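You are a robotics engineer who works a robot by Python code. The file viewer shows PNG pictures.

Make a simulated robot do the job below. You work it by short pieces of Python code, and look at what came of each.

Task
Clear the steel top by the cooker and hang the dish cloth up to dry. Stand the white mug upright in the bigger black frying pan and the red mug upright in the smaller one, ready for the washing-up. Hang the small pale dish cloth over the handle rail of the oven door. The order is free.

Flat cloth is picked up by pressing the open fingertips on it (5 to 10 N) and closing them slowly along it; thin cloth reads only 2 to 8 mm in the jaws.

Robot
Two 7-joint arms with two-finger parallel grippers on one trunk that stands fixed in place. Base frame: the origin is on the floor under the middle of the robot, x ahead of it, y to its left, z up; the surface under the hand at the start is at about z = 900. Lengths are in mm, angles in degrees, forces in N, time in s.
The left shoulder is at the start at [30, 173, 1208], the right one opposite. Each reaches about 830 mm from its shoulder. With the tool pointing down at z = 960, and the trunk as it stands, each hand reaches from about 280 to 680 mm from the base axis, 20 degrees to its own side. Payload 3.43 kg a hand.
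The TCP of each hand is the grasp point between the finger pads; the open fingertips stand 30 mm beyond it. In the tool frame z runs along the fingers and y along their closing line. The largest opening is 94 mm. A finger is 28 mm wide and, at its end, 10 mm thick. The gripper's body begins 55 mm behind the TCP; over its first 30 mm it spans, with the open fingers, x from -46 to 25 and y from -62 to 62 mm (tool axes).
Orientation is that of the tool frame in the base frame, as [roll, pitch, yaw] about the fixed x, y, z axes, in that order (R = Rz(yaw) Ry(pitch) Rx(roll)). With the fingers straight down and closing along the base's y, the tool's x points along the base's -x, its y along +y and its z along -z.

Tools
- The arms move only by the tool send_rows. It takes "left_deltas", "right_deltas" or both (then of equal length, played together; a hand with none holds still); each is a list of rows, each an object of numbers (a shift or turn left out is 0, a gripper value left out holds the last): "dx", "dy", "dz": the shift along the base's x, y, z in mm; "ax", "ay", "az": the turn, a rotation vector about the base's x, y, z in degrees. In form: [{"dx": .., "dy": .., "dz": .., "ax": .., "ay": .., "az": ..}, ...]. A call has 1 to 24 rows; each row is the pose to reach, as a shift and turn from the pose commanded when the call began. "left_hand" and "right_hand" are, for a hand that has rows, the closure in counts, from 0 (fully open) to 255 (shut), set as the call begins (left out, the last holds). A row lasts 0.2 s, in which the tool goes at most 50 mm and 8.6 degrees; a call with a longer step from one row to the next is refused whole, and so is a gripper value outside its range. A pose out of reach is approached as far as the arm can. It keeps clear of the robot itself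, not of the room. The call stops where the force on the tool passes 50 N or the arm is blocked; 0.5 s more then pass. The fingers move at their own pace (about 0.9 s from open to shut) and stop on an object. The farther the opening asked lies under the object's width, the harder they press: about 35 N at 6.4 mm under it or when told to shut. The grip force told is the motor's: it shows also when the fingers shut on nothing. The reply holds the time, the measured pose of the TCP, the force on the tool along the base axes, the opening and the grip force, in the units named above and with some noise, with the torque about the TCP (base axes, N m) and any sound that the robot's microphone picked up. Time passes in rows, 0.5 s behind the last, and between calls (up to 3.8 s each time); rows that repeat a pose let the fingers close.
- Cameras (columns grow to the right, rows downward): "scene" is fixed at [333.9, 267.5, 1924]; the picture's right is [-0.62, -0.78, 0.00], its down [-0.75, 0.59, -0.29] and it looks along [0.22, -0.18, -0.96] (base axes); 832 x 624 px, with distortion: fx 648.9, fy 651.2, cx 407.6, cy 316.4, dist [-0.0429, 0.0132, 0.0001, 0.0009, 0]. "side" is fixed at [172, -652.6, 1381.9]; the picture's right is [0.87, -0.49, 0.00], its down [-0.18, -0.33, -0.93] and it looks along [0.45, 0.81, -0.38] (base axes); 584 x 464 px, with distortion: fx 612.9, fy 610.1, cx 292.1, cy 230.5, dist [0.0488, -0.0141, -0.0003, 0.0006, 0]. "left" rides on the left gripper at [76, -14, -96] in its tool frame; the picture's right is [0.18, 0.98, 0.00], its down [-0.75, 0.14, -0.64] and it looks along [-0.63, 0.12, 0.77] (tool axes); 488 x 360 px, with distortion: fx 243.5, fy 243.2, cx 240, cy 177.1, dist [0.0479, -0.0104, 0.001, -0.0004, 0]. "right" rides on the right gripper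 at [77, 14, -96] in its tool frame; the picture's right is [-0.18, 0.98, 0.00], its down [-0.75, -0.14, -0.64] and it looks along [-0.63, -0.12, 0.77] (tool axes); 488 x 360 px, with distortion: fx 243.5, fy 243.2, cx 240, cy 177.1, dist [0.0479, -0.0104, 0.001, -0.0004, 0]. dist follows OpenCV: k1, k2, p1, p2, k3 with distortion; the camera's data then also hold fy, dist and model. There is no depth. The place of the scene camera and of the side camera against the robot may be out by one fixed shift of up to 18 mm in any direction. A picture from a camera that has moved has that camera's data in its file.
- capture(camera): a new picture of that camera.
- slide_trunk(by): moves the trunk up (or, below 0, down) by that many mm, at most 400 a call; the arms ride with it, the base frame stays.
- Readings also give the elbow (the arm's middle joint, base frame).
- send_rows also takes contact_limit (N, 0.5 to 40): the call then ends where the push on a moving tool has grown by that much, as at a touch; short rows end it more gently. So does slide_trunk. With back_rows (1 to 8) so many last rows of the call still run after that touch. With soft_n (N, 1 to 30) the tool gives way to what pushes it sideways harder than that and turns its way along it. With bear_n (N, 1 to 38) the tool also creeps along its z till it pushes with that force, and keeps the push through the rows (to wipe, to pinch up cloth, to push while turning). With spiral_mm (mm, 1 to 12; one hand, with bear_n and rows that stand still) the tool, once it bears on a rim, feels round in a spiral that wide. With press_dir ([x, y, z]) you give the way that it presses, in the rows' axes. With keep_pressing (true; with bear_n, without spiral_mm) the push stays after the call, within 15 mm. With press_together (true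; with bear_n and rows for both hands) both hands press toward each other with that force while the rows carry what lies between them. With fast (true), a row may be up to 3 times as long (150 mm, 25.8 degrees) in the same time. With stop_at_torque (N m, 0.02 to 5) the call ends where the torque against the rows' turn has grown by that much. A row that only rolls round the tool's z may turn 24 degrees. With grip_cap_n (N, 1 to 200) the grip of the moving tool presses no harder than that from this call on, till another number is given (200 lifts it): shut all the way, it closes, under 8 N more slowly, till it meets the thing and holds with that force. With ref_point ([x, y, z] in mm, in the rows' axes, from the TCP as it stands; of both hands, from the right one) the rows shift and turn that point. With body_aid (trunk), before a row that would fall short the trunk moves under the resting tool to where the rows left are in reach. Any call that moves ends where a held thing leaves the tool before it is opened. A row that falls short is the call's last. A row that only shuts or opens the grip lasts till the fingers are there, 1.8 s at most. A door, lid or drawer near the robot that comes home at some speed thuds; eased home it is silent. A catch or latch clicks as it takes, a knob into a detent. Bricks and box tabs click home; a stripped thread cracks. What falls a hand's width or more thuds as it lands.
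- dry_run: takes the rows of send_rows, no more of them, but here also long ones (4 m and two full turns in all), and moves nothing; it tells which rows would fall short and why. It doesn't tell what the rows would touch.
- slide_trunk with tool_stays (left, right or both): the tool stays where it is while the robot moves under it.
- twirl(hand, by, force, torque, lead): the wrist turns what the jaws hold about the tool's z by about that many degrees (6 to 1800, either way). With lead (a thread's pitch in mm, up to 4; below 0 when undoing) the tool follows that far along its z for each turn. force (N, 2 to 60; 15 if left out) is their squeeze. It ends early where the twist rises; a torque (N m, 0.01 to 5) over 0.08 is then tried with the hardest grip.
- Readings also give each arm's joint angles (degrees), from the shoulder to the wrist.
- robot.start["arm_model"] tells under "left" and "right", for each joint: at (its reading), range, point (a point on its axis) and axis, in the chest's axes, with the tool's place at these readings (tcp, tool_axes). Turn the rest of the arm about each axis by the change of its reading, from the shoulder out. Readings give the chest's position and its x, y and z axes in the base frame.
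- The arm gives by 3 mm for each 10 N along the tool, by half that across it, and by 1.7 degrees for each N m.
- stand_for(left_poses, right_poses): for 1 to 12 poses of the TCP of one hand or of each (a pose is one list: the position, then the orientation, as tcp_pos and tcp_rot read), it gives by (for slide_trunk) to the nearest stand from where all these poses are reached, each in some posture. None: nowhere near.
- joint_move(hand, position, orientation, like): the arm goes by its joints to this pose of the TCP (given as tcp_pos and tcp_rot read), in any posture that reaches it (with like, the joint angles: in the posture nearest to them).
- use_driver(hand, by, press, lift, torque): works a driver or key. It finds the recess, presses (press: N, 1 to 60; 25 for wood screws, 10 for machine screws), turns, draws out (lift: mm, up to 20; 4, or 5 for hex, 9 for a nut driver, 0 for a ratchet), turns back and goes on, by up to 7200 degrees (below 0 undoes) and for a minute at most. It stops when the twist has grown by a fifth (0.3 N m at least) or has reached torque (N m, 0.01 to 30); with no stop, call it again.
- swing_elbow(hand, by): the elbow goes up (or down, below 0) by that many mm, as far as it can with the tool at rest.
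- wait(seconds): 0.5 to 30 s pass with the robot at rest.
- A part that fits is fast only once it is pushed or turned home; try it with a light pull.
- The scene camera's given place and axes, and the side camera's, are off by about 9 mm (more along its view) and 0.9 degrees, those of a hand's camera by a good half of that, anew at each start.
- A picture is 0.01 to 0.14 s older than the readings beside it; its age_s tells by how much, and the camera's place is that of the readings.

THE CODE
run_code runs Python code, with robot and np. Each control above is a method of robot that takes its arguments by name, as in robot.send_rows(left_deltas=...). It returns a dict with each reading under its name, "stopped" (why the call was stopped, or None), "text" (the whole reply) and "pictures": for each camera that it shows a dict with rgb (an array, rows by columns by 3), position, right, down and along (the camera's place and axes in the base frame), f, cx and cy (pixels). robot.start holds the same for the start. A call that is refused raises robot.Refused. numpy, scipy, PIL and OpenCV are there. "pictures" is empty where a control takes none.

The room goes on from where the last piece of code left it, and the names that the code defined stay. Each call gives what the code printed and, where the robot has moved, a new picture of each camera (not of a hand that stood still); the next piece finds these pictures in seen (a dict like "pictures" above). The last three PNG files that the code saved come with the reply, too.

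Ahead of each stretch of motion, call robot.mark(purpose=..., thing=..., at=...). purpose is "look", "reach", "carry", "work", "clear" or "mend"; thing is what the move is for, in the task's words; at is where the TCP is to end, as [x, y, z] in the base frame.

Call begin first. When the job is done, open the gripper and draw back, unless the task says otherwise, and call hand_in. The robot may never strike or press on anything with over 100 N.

Request:
begin()

```text
The code runs in /workdir/runs/start0.
clock: 0.0
left_tcp_pos: [398.2, 159.5, 1228.7]
left_tcp_rot: [-179.9, 0.0, -180.0]
left_ft_force: [-0.2, 0.7, 0.0]
left_ft_torque: [0.01, 0.0, 0.0]
left_grip_width: 94.0
left_finger_force: 0.1
left_joint angles: [-12.5, 11.2, 1.4, 105.4, -21.1, 69.8, 22.4]
left_elbow: [124.0, 259.2, 1504.8]
right_tcp_pos: [470.7, -154.4, 1245.9]
right_tcp_rot: [180.0, 0.0, 179.9]
right_ft_force: [0.9, -0.3, -0.5]
right_ft_torque: [0.01, -0.01, 0.01]
right_grip_width: 94.0
right_finger_force: 0.2
right_joint angles: [-14.8, 22.9, -2.8, 85.7, -19.0, 76.6, 17.6]
right_elbow: [184.9, -234.1, 1488.0]
trunk travel left (down, up): [-325.0, 85.0]
chest position: [0.1, 0.4, 1207.4]
chest axes: [[1.0, 0.0, 0.0], [0.0, 1.0, 0.0], [0.0, 0.0, 1.0]]
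at 0 s; pictures: scene, right, left, side
```

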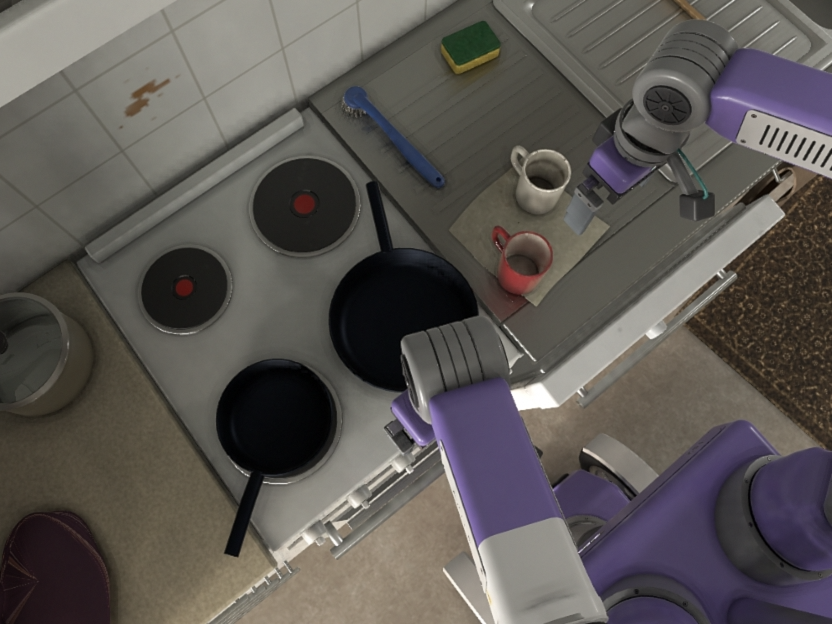

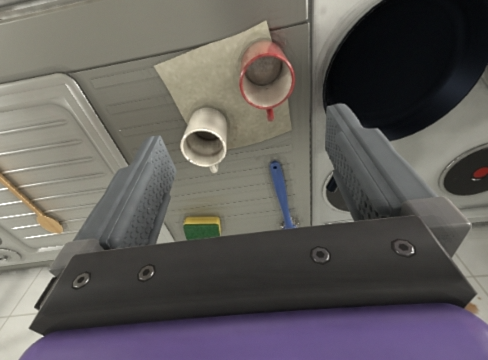

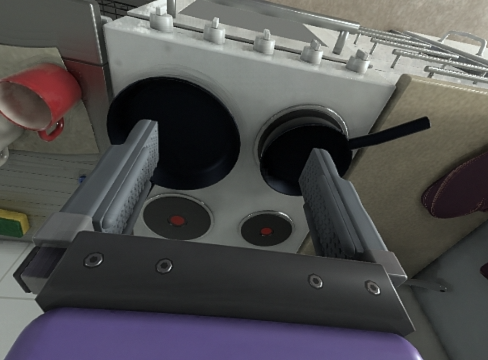

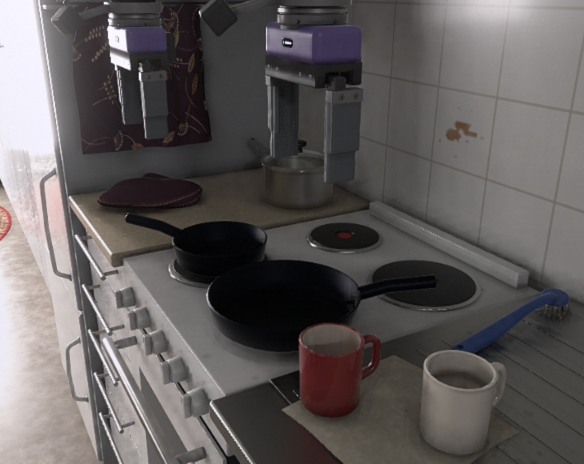

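```python
import numpy as np, cv2
from PIL import Image
st=robot.start
print(st.keys())
for k,v in st['pictures'].items():
    print(k,{a:(b if a!='rgb' else b.shape) for a,b in v.items()})
print(st['arm_model'])
def up(pic,name,box=None,s=3,gamma=1.0):
    im=pic['rgb'] if isinstance(pic,dict) else pic
    if box: im=im[box[1]:box[3],box[0]:box[2]]
    im=(255*(im/255.)**gamma).astype(np.uint8)
    im=cv2.resize(im,None,fx=s,fy=s,interpolation=cv2.INTER_CUBIC)
    Image.fromarray(im).save(name)
P0=st['pictures']
up(P0['scene'],'a.png',(420,100,660,340),5,0.8)
up(P0['side'],'b.png',(0,164,584,464),2.5,0.7)
up(P0['scene'],'c.png',(200,330,560,600),4,0.7)
```

```text
dict_keys(['stopped', 'text', 'clock', 'left_tcp_pos', 'left_tcp_rot', 'left_ft_force', 'left_ft_torque', 'left_grip_width', 'left_finger_force', 'left_joint angles', 'left_elbow', 'right_tcp_pos', 'right_tcp_rot', 'right_ft_force', 'right_ft_torque', 'right_grip_width', 'right_finger_force', 'right_joint angles', 'right_elbow', 'trunk travel left (down, up)', 'chest position', 'chest axes', 'pictures', 'arm_model'])
scene {'position': array([ 333.9,  267.5, 1924. ]), 'right': array([-0.6207, -0.784 ,  0.    ]), 'down': array([-0.7513,  0.5948, -0.286 ]), 'along': array([ 0.2242, -0.1775, -0.9582]), 'f': 648.9, 'cx': 407.6, 'cy': 316.4, 'fy': 651.2, 'dist': array([-0.0429,  0.0132,  0.0001,  0.0009,  0.    ]), 'model': 'radial', 'age_s': 0.03, 'rgb': (624, 832, 3)}
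right {'position': array([ 394.7, -141.8, 1343.7]), 'right': array([0.186 , 0.9825, 0.0016]), 'down': array([ 0.7527, -0.1436,  0.6425]), 'along': array([ 0.6315, -0.1184, -0.7663]), 'f': 243.5, 'cx': 240.0, 'cy': 177.1, 'fy': 243.2, 'dist': array([ 0.0479, -0.0104,  0.001 , -0.0004,  0.    ]), 'model': 'radial', 'age_s': 0.049, 'rgb': (360, 488, 3)}
left {'position': array([ 323.3,  144.9, 1326. ]), 'right': array([-1.844e-01,  9.828e-01,  9.000e-04]), 'down': array([0.7545, 0.141 , 0.641 ]), 'along': array([ 0.6299,  0.1189, -0.7675]), 'f': 243.5, 'cx': 240.0, 'cy': 177.1, 'fy': 243.2, 'dist': array([ 0.0479, -0.0104,  0.001 , -0.0004,  0.    ]), 'model': 'radial', 'age_s': 0.039, 'rgb': (360, 488, 3)}
side {'position': array([ 172. , -652.6, 1381.9]), 'right': array([ 0.8734, -0.487 ,  0.    ]), 'down': array([-0.1844, -0.3308, -0.9255]), 'along': array([ 0.4508,  0.8083, -0.3787]), 'f': 612.9, 'cx': 292.1, 'cy': 230.5, 'fy': 610.1, 'dist': array([ 0.0488, -0.0141, -0.0003,  0.0006,  0.    ]), 'model': 'radial', 'age_s': 0.045, 'rgb': (464, 584, 3)}
{'left': {'at': [-12.52, 11.21, 1.42, 105.35, -21.07, 69.78, 22.39], 'range': [[-129.0, 129.0], [-84.0, 118.0], [-147.0, 147.0], [2.0, 147.0], [-164.0, 164.0], [-115.0, 115.0], [-172.0, 172.0]], 'point': [[30.0, 119.2, -148.5], [30.0, 173.4, 0.0], [48.4, 202.1, 90.5], [125.0, 258.9, 298.1], [223.0, 232.3, 296.3], [398.6, 159.9, 226.4], [398.6, 159.9, 156.4]], 'axis': [[0.0, 0.3429, 0.9394], [0.2169, 0.917, -0.3347], [-0.1898, -0.2968, -0.9359], [0.2405, 0.9101, -0.3374], [-0.8677, 0.3574, 0.3456], [0.3809, 0.9246, 0.0], [0.0, 0.0, 1.0]], 'slides': [False, False, False, False, False, False, False], 'tcp': [398.6, 159.9, 21.4], 'tool_axes': [[-1.0, 0.0, 0.0], [0.0, 1.0, 0.0], [0.0, 0.0, -1.0]]}, 'right': {'at': [-14.78, 22.9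, -2.75, 85.68, -19.04, 76.58, 17.56], 'range': [[-129.0, 129.0], [-84.0, 118.0], [-147.0, 147.0], [2.0, 147.0], [-164.0, 164.0], [-115.0, 115.0], [-172.0, 172.0]], 'point': [[30.0, -119.2, -148.5], [30.0, -173.4, 0.0], [66.4, -195.0, 87.0], [183.3, -234.2, 279.3], [282.6, -215.0, 289.9], [470.3, -155.8, 242.9], [470.3, -155.8, 172.9]], 'axis': [[0.0, 0.3429, -0.9394], [-0.2552, 0.9083, 0.3316], [0.3762, -0.2226, 0.8994], [-0.2121, 0.9242, 0.3175], [0.9277, 0.2926, -0.2319], [-0.3007, 0.9537, 0.0002], [0.0001, 0.0003, -1.0]], 'slides': [False, False, False, False, False, False, False], 'tcp': [470.3, -155.8, 37.9], 'tool_axes': [[-1.0, 0.0009, -0.0001], [0.0009, 1.0, 0.0003], [0.0001, 0.0003, -1.0]]}}
at 0 s; pictures: a.png, b.png, c.png
```

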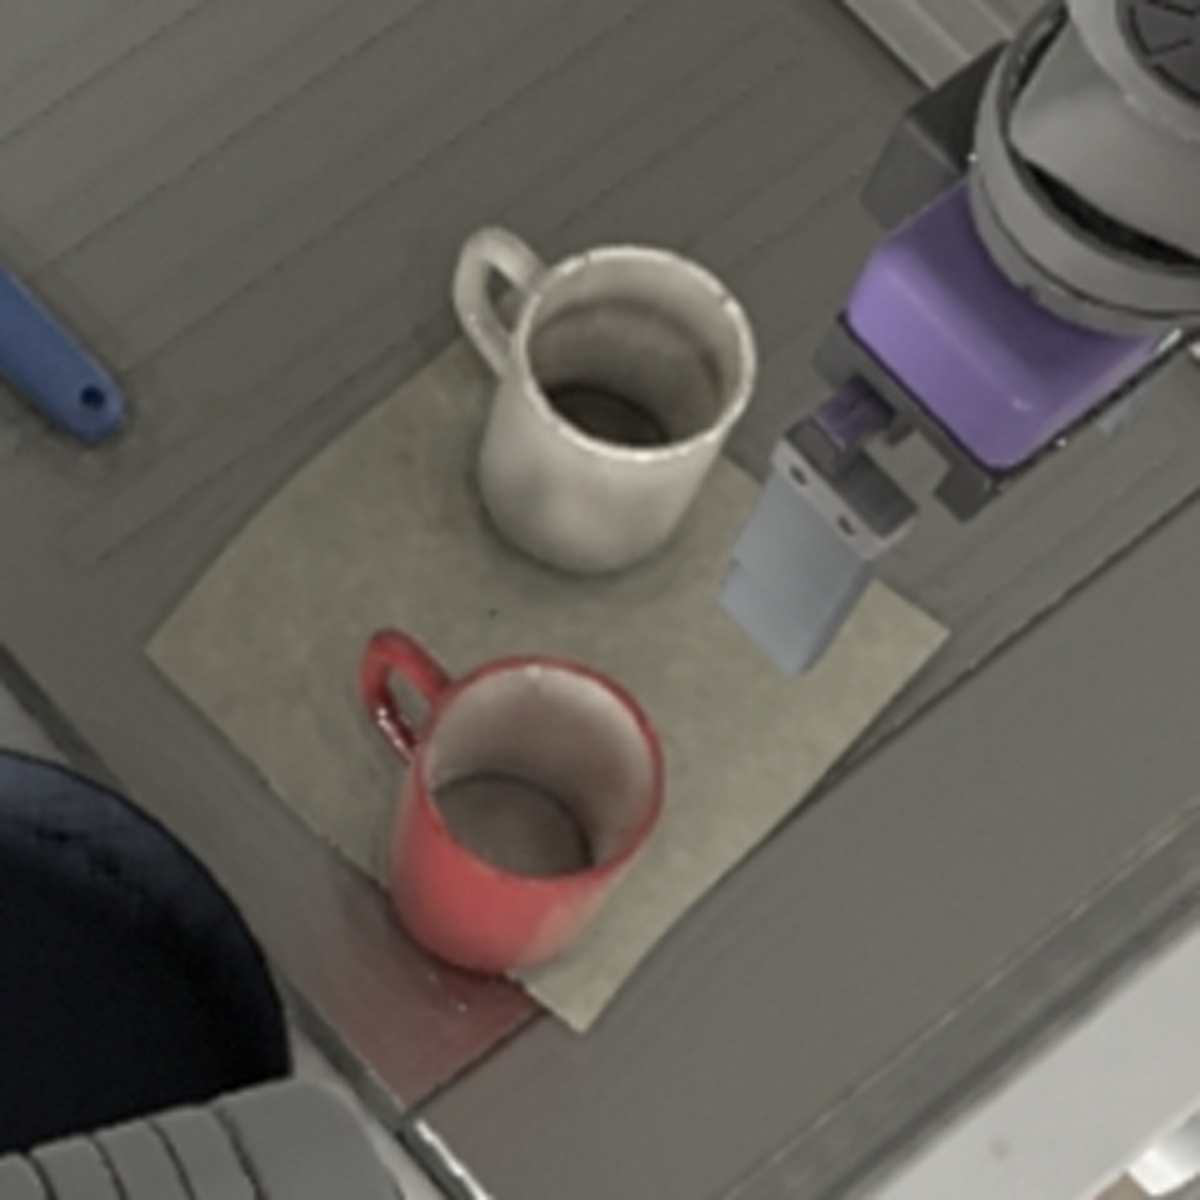

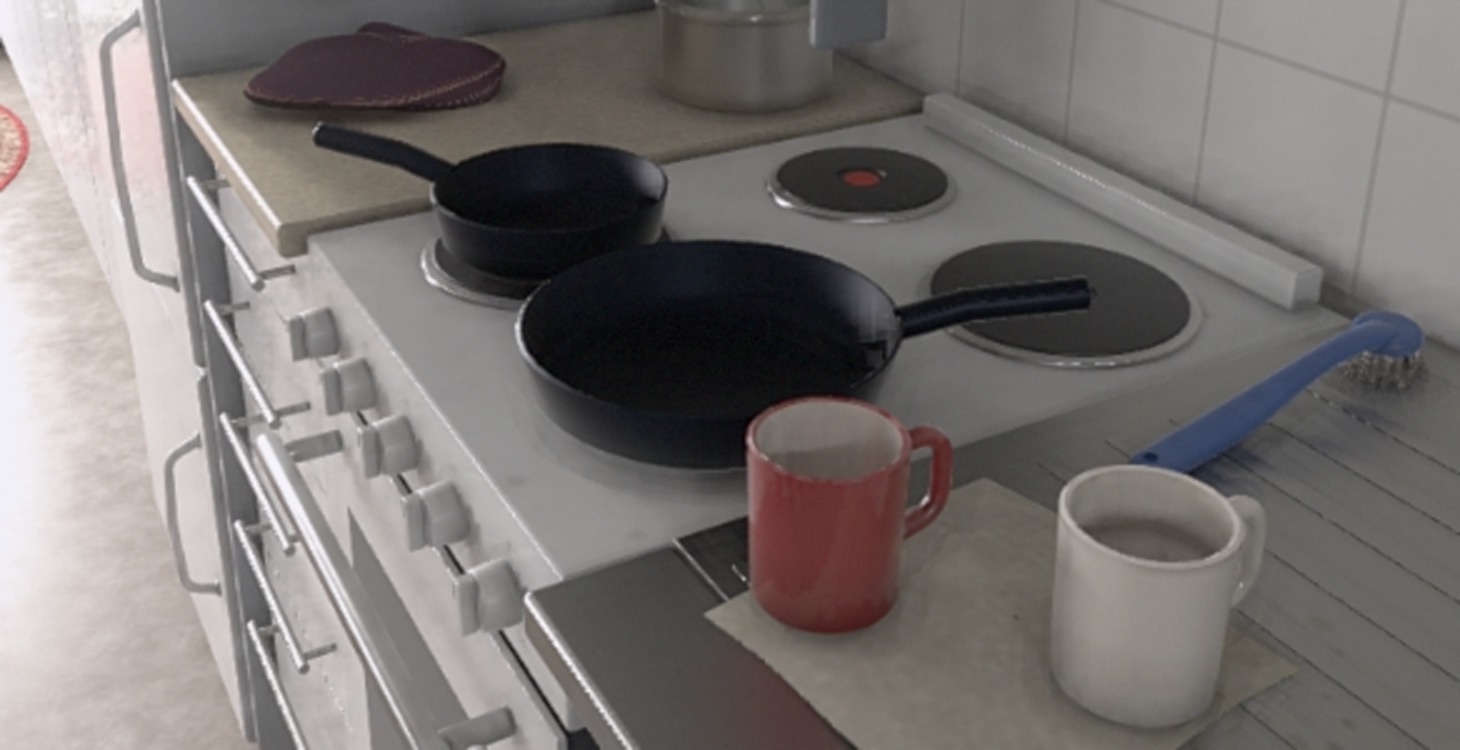

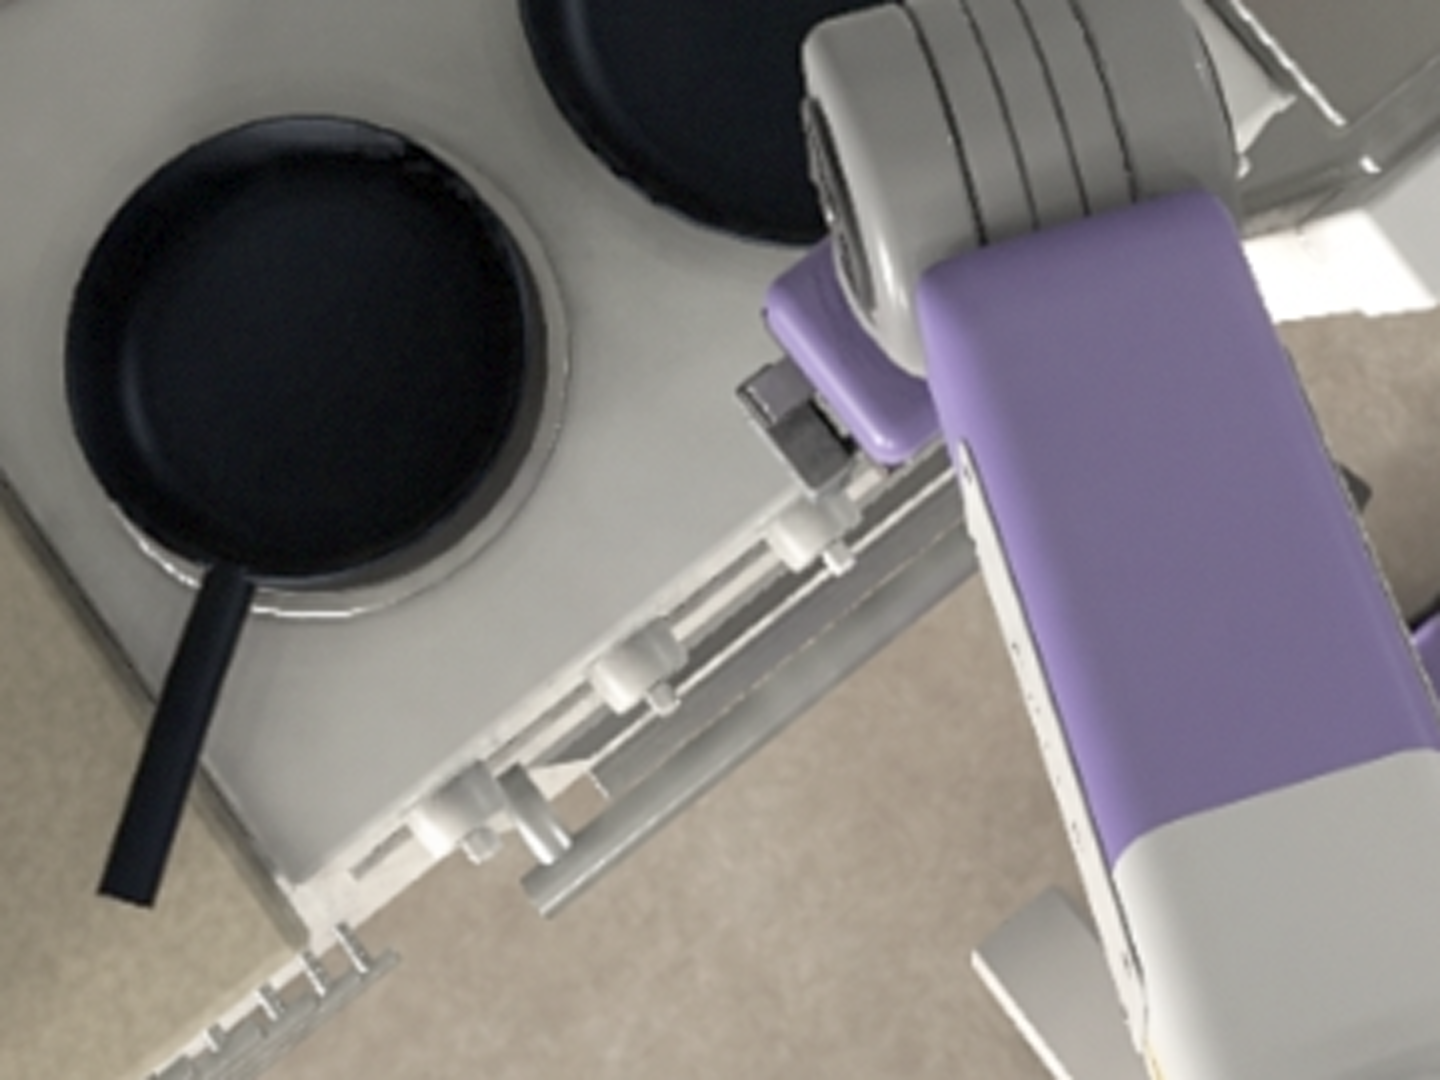

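```python
def K(p): return np.array([[p['f'],0,p['cx']],[0,p.get('fy',p['f']),p['cy']],[0,0,1.]])
def Rc(p): return np.array([p['right'],p['down'],p['along']],float)
def ray(p,u,v):
    x=cv2.undistortPoints(np.array([[[u,v]]],float),K(p),np.array(p['dist'],float)).ravel()
    d=Rc(p).T@np.array([x[0],x[1],1]); return np.array(p['position'],float),d/np.linalg.norm(d)
def onz(p,u,v,z):
    o,d=ray(p,u,v); return o+d*(z-o[2])/d[2]
def proj(p,X):
    X=np.atleast_2d(np.array(X,float)); Xc=(X-p['position'])@Rc(p).T
    uv,_=cv2.projectPoints(Xc,np.zeros(3),np.zeros(3),K(p),np.array(p['dist'],float)); return uv.reshape(-1,2)
def tri(*obs):
    A=np.zeros((3,3));b=np.zeros(3);rs=[]
    for p,u,v in obs:
        o,d=ray(p,u,v);M=np.eye(3)-np.outer(d,d);A+=M;b+=M@o;rs.append((o,d))
    X=np.linalg.solve(A,b)
    return X.round(1),[round(float(np.linalg.norm(np.cross(X-o,d))),1) for o,d in rs]
up(P0['right'],'a.png',(120,0,360,200),6,0.8)
up(P0['left'],'b.png',(0,0,488,260),3.4,0.7)
up(P0['side'],'c.png',(60,260,300,464),6,0.8)
```

```text
at 0 s; pictures: a.png, b.png, c.png
```

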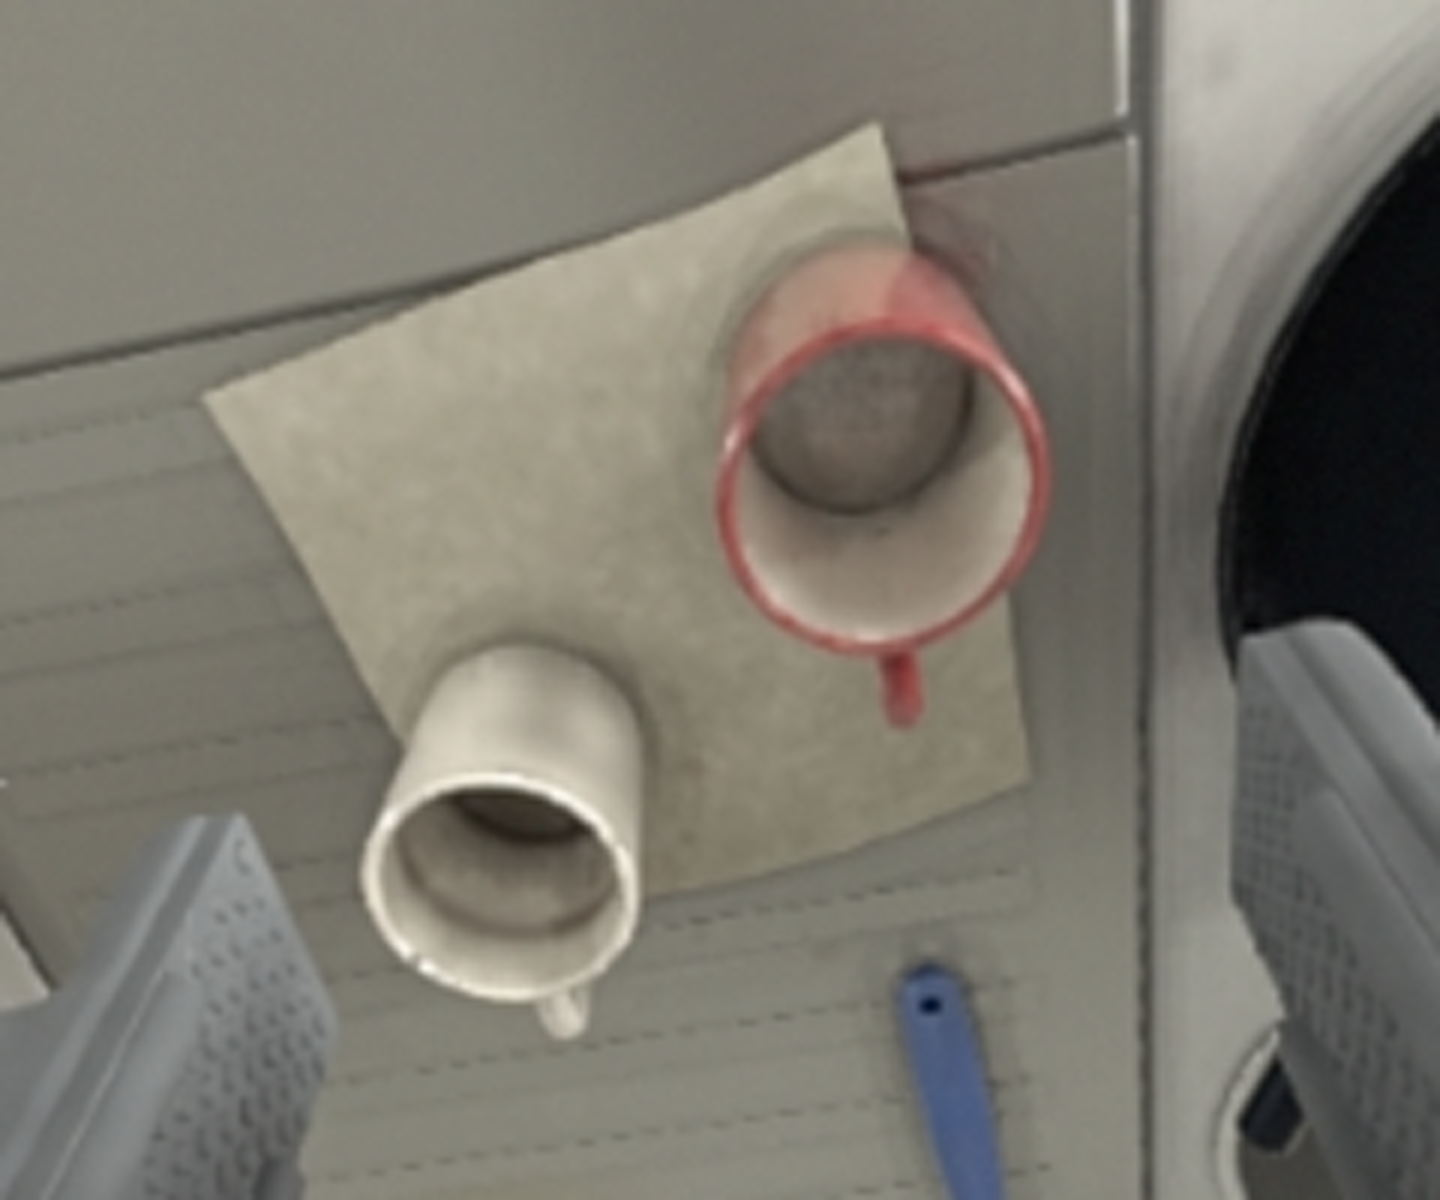

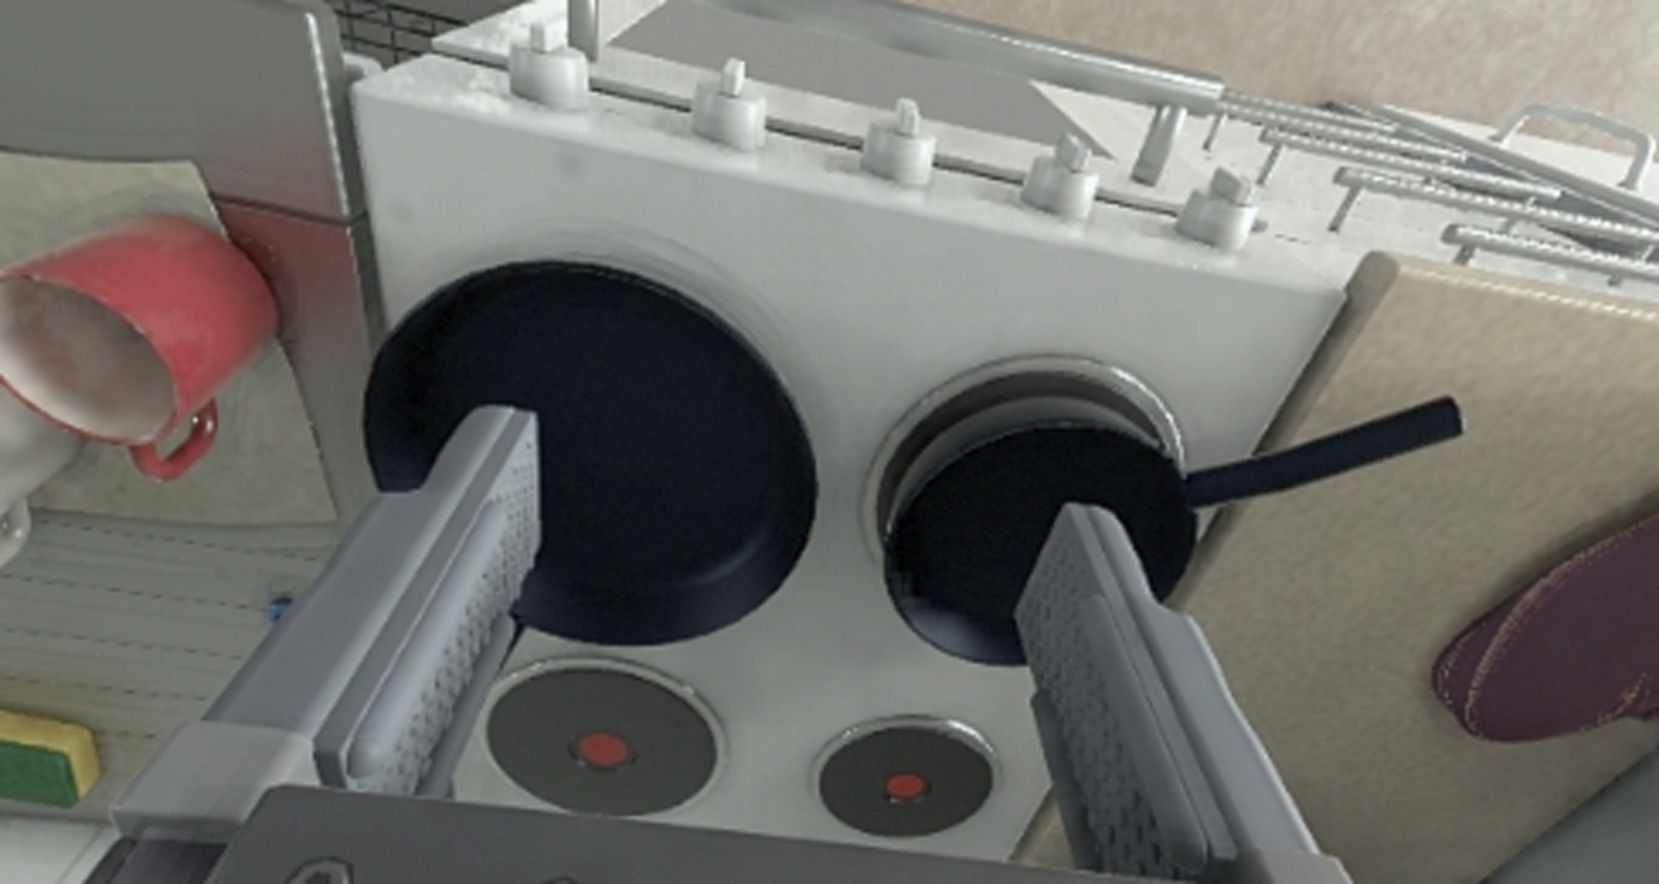

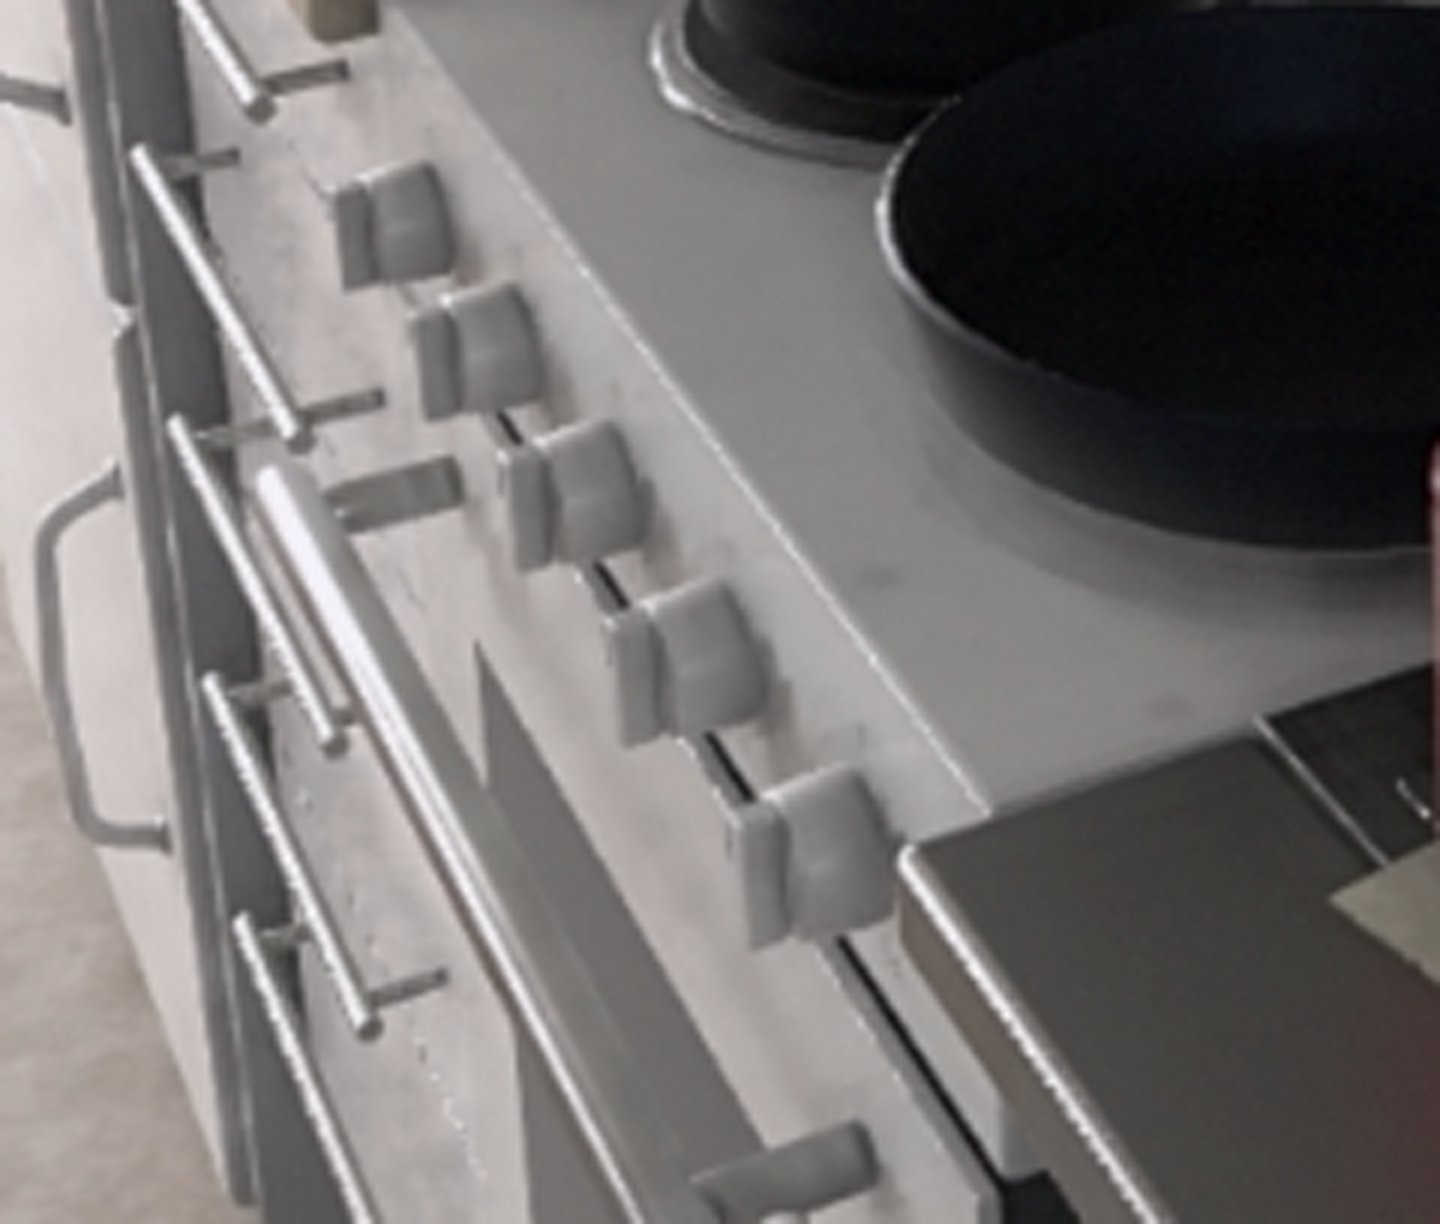

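```python
def c(x,y,o,s): return (o[0]+(x+.5)/s-.5,o[1]+(y+.5)/s-.5)
S=lambda x,y:c(x,y,(420,100),5); S2=lambda x,y:c(x,y,(200,330),4)
Rr=lambda x,y:c(x,y,(120,0),6); L=lambda x,y:c(x,y,(0,0),3.4)
D=lambda x,y:c(x,y,(0,164),2.5); D2=lambda x,y:c(x,y,(60,260),6)
obs={
'A':{'scene':S(583,1033),'right':Rr(878,122),'side':D(705,614),'left':L(190,162)},
'B':{'scene':S(146,651),'right':Rr(1030,780),'side':D(987,478),'left':L(337,520)},
'C':{'scene':S(950,632),'right':Rr(203,398)},
'hole':{'scene':S(94,398),'right':Rr(930,1004),'side':D(1150,457)},
'seam':{'scene':S(405,1125),'right':Rr(1128,128),'side':D(675,540),'left':L(352,222)},
'dotS':{'scene':(184,287),'left':L(905,786),'side':D(859,178)},
'dotB':{'scene':(304,203.5),'left':L(603,749),'right':(481,173.5)},
'hobFL':{'scene':S2(290,885),'left':L(1345,290),'side':D(308,238)},
'railL':{'scene':S2(535,897),'left':L(1222,93),'side':D2(285,480)},
'postL':{'scene':S2(512,775),'left':L(1143,180),'side':D2(455,480)},
'panh':{'scene':S2(126,900),'left':L(1457,412),'side':D(316,130)},
}
for k,o in obs.items():
    print(k,tri(*[(P0[cn],*uv) for cn,uv in o.items()]))
up(P0['scene'],'a.png',(120,130,500,500),3.5,0.6)
up(P0['scene'],'b.png',(480,150,832,460),4,0.8)
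up(P0['right'],'c.png',None,3,0.7)
```

```text
A (array([ 460.8, -110.7,  896. ]), [9.9, 2.2, 2.5, 10.1])
B (array([655.9, -82.7, 896.4]), [8.2, 1.9, 3.9, 8.5])
C (array([ 495.7, -324.7,  852.5]), [4.6, 4.6])
hole (array([ 738.1, -123.1,  903.3]), [3.9, 5.2, 1.4])
seam (array([475.4, -46.2, 891.6]), [11.9, 2.9, 1.2, 10.0])
dotS (array([852.2, 331.8, 889.6]), [9.3, 14.2, 8.4])
dotB (array([ 700.6,  124. , 1067.7]), [54.9, 45.4, 35.0])
hobFL (array([420.4, 463.1, 871. ]), [7.7, 13.1, 5.9])
railL (array([360.3, 409.6, 735. ]), [5.9, 9.7, 4.0])
postL (array([409.5, 385.8, 733.7]), [8.7, 13.3, 5.0])
panh (array([446.1, 499.1, 946.3]), [6.5, 13.5, 7.5])
at 0 s; pictures: a.png, b.png, c.png
```

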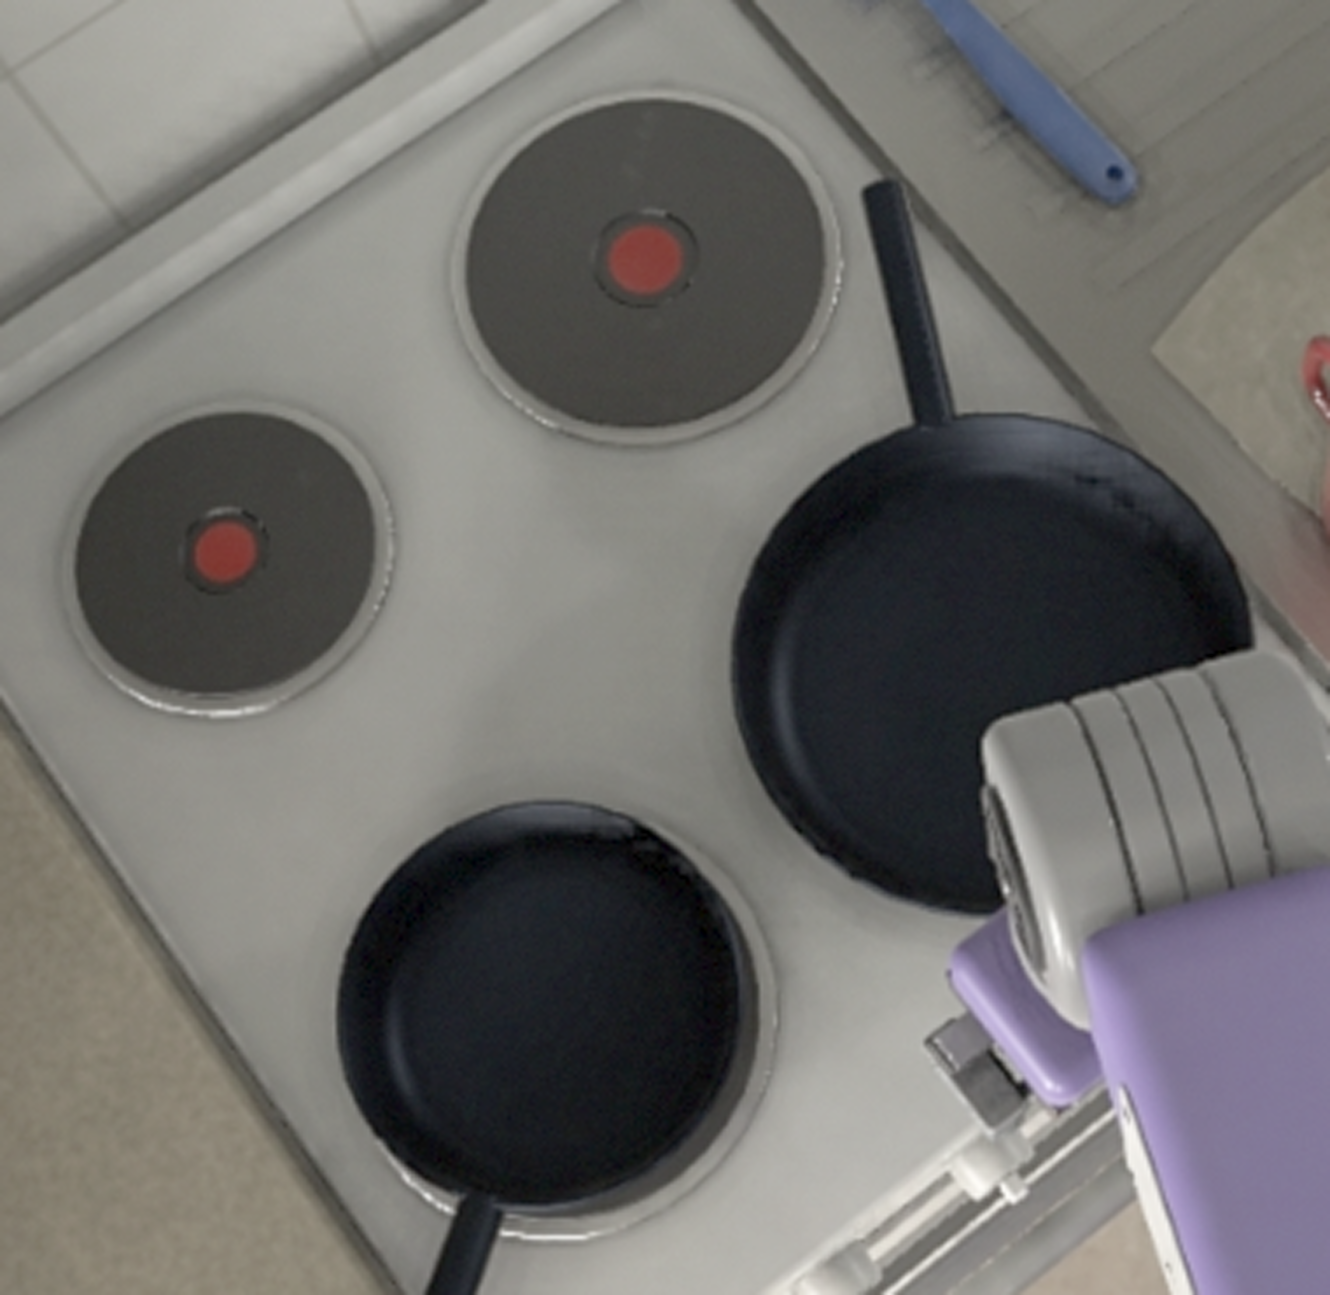

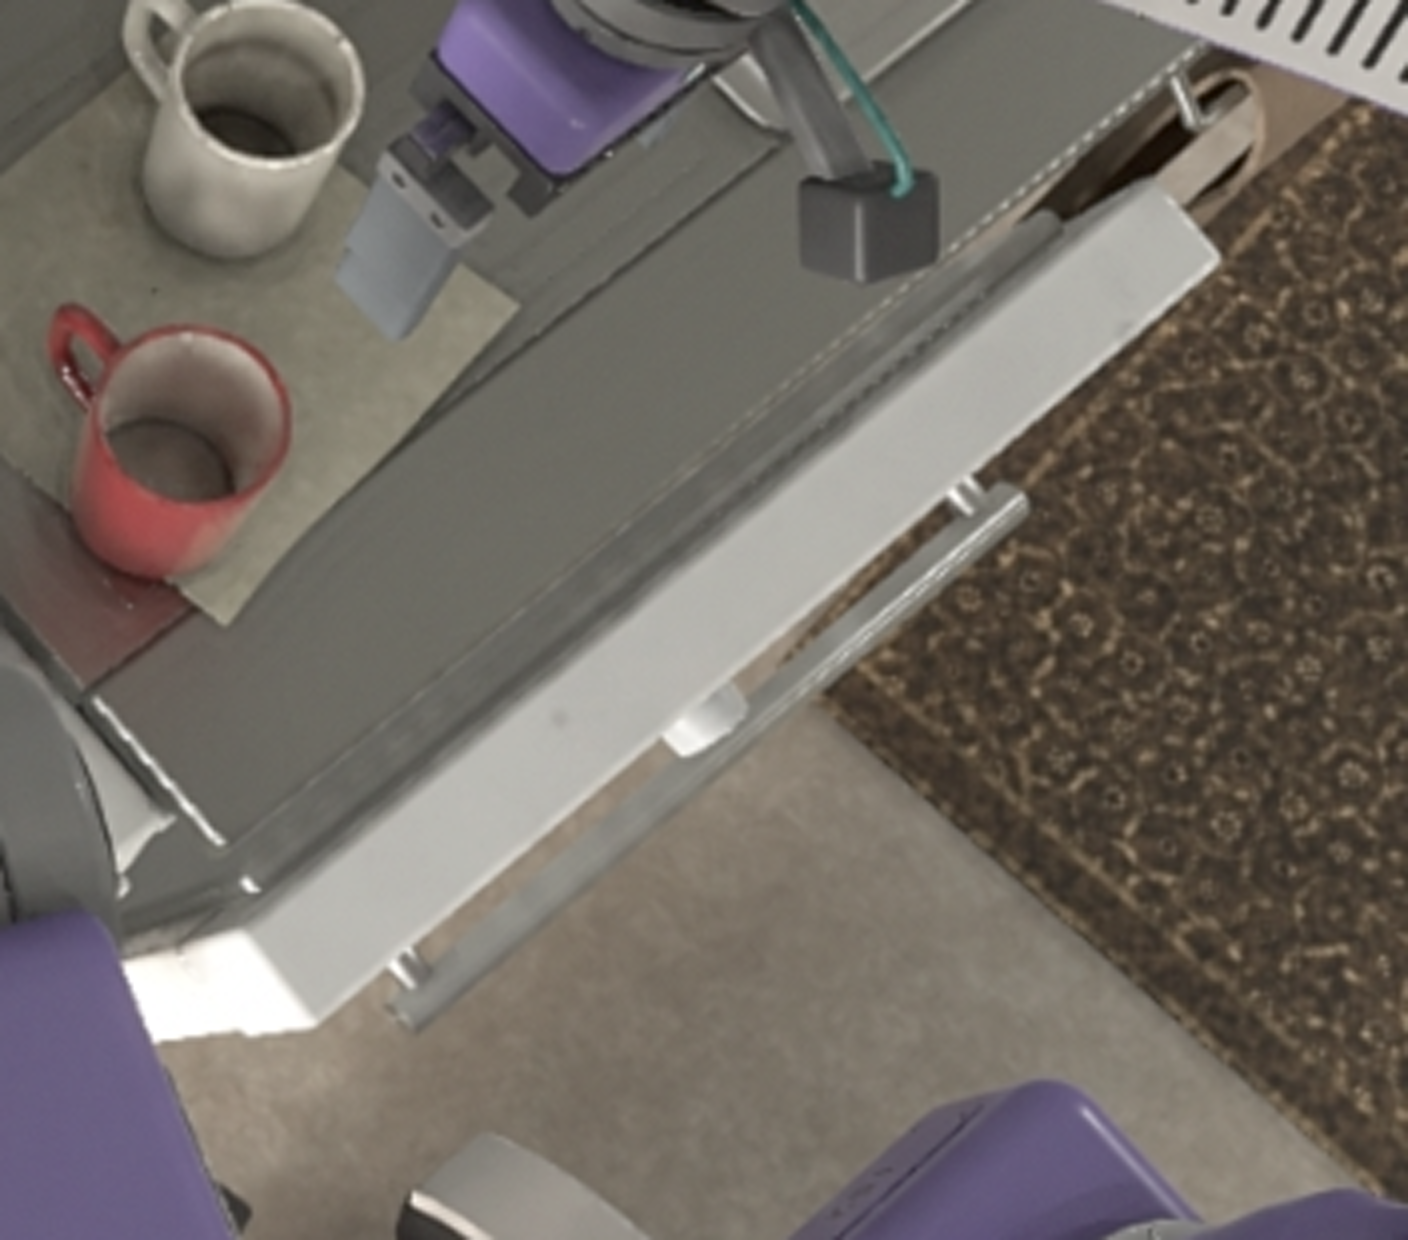

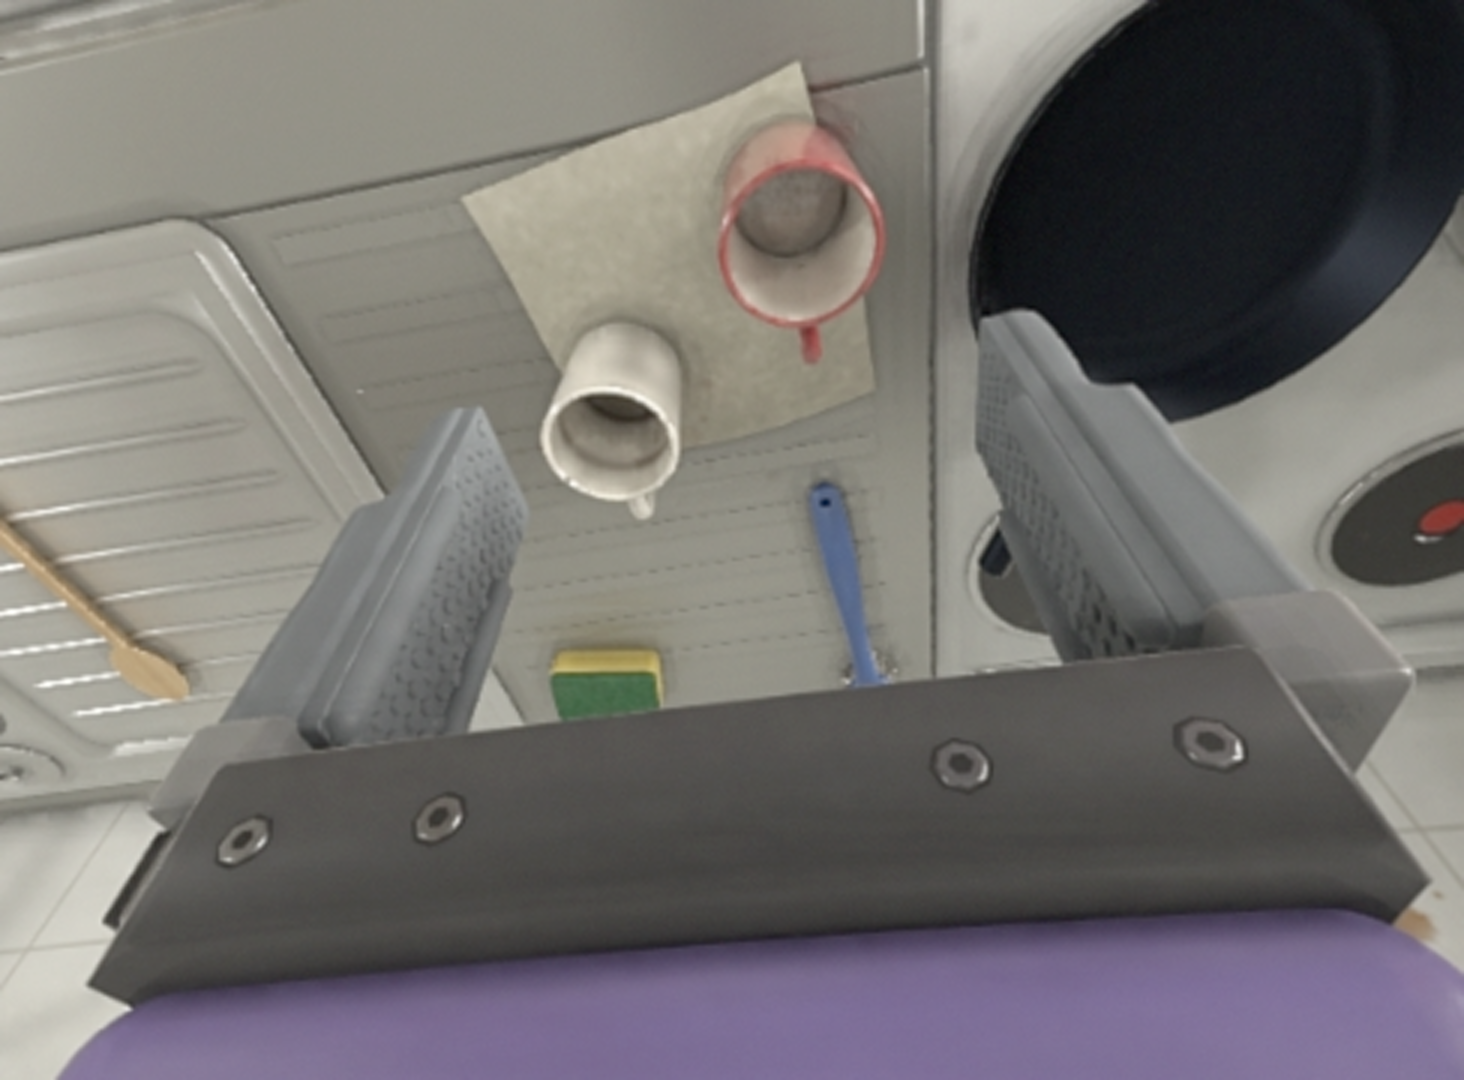

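```python
from scipy.spatial.transform import Rotation as Rot
def Rt(rot): return Rot.from_euler('xyz',rot,degrees=True).as_matrix()
def draw(pic,pts,name,box,s,gamma=0.7,lines=None):
    im=pic['rgb'][box[1]:box[3],box[0]:box[2]]
    im=(255*(im/255.)**gamma).astype(np.uint8)
    im=cv2.resize(im,None,fx=s,fy=s,interpolation=cv2.INTER_CUBIC).copy()
    if pts is not None and len(pts):
        for u,v in proj(pic,pts):
            if abs(u)<5000 and abs(v)<5000: cv2.circle(im,(int((u-box[0]+.5)*s),int((v-box[1]+.5)*s)),2,(0,255,0),-1)
    Image.fromarray(im).save(name)
def tips(pos,rot,w=94):
    return np.array([np.array(pos)+Rt(rot)@[x,sy*(w/2+t),30] for sy in(-1,1) for t in(0,10) for x in(-14,14)])
T=np.vstack([tips(st['left_tcp_pos'],st['left_tcp_rot']),tips(st['right_tcp_pos'],st['right_tcp_rot'])])
print(T.round(1))
draw(P0['side'],T,'a.png',(90,20,380,200),5)
draw(P0['scene'],T,'b.png',(540,140,660,260),8)
draw(P0['right'],T[8:],'c.png',(100,80,400,220),5)
```

```text
[[ 412.2  112.4 1198.8]
 [ 384.2  112.4 1198.8]
 [ 412.2  102.4 1198.8]
 [ 384.2  102.4 1198.8]
 [ 412.2  206.4 1198.6]
 [ 384.2  206.4 1198.6]
 [ 412.2  216.4 1198.6]
 [ 384.2  216.4 1198.6]
 [ 484.6 -201.4 1215.9]
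 [ 456.6 -201.4 1215.9]
 [ 484.6 -211.4 1215.9]
 [ 456.6 -211.4 1215.9]
 [ 484.8 -107.4 1215.9]
 [ 456.8 -107.4 1215.9]
 [ 484.8  -97.4 1215.9]
 [ 456.8  -97.4 1215.9]]
at 0 s; pictures: a.png, b.png, c.png
```

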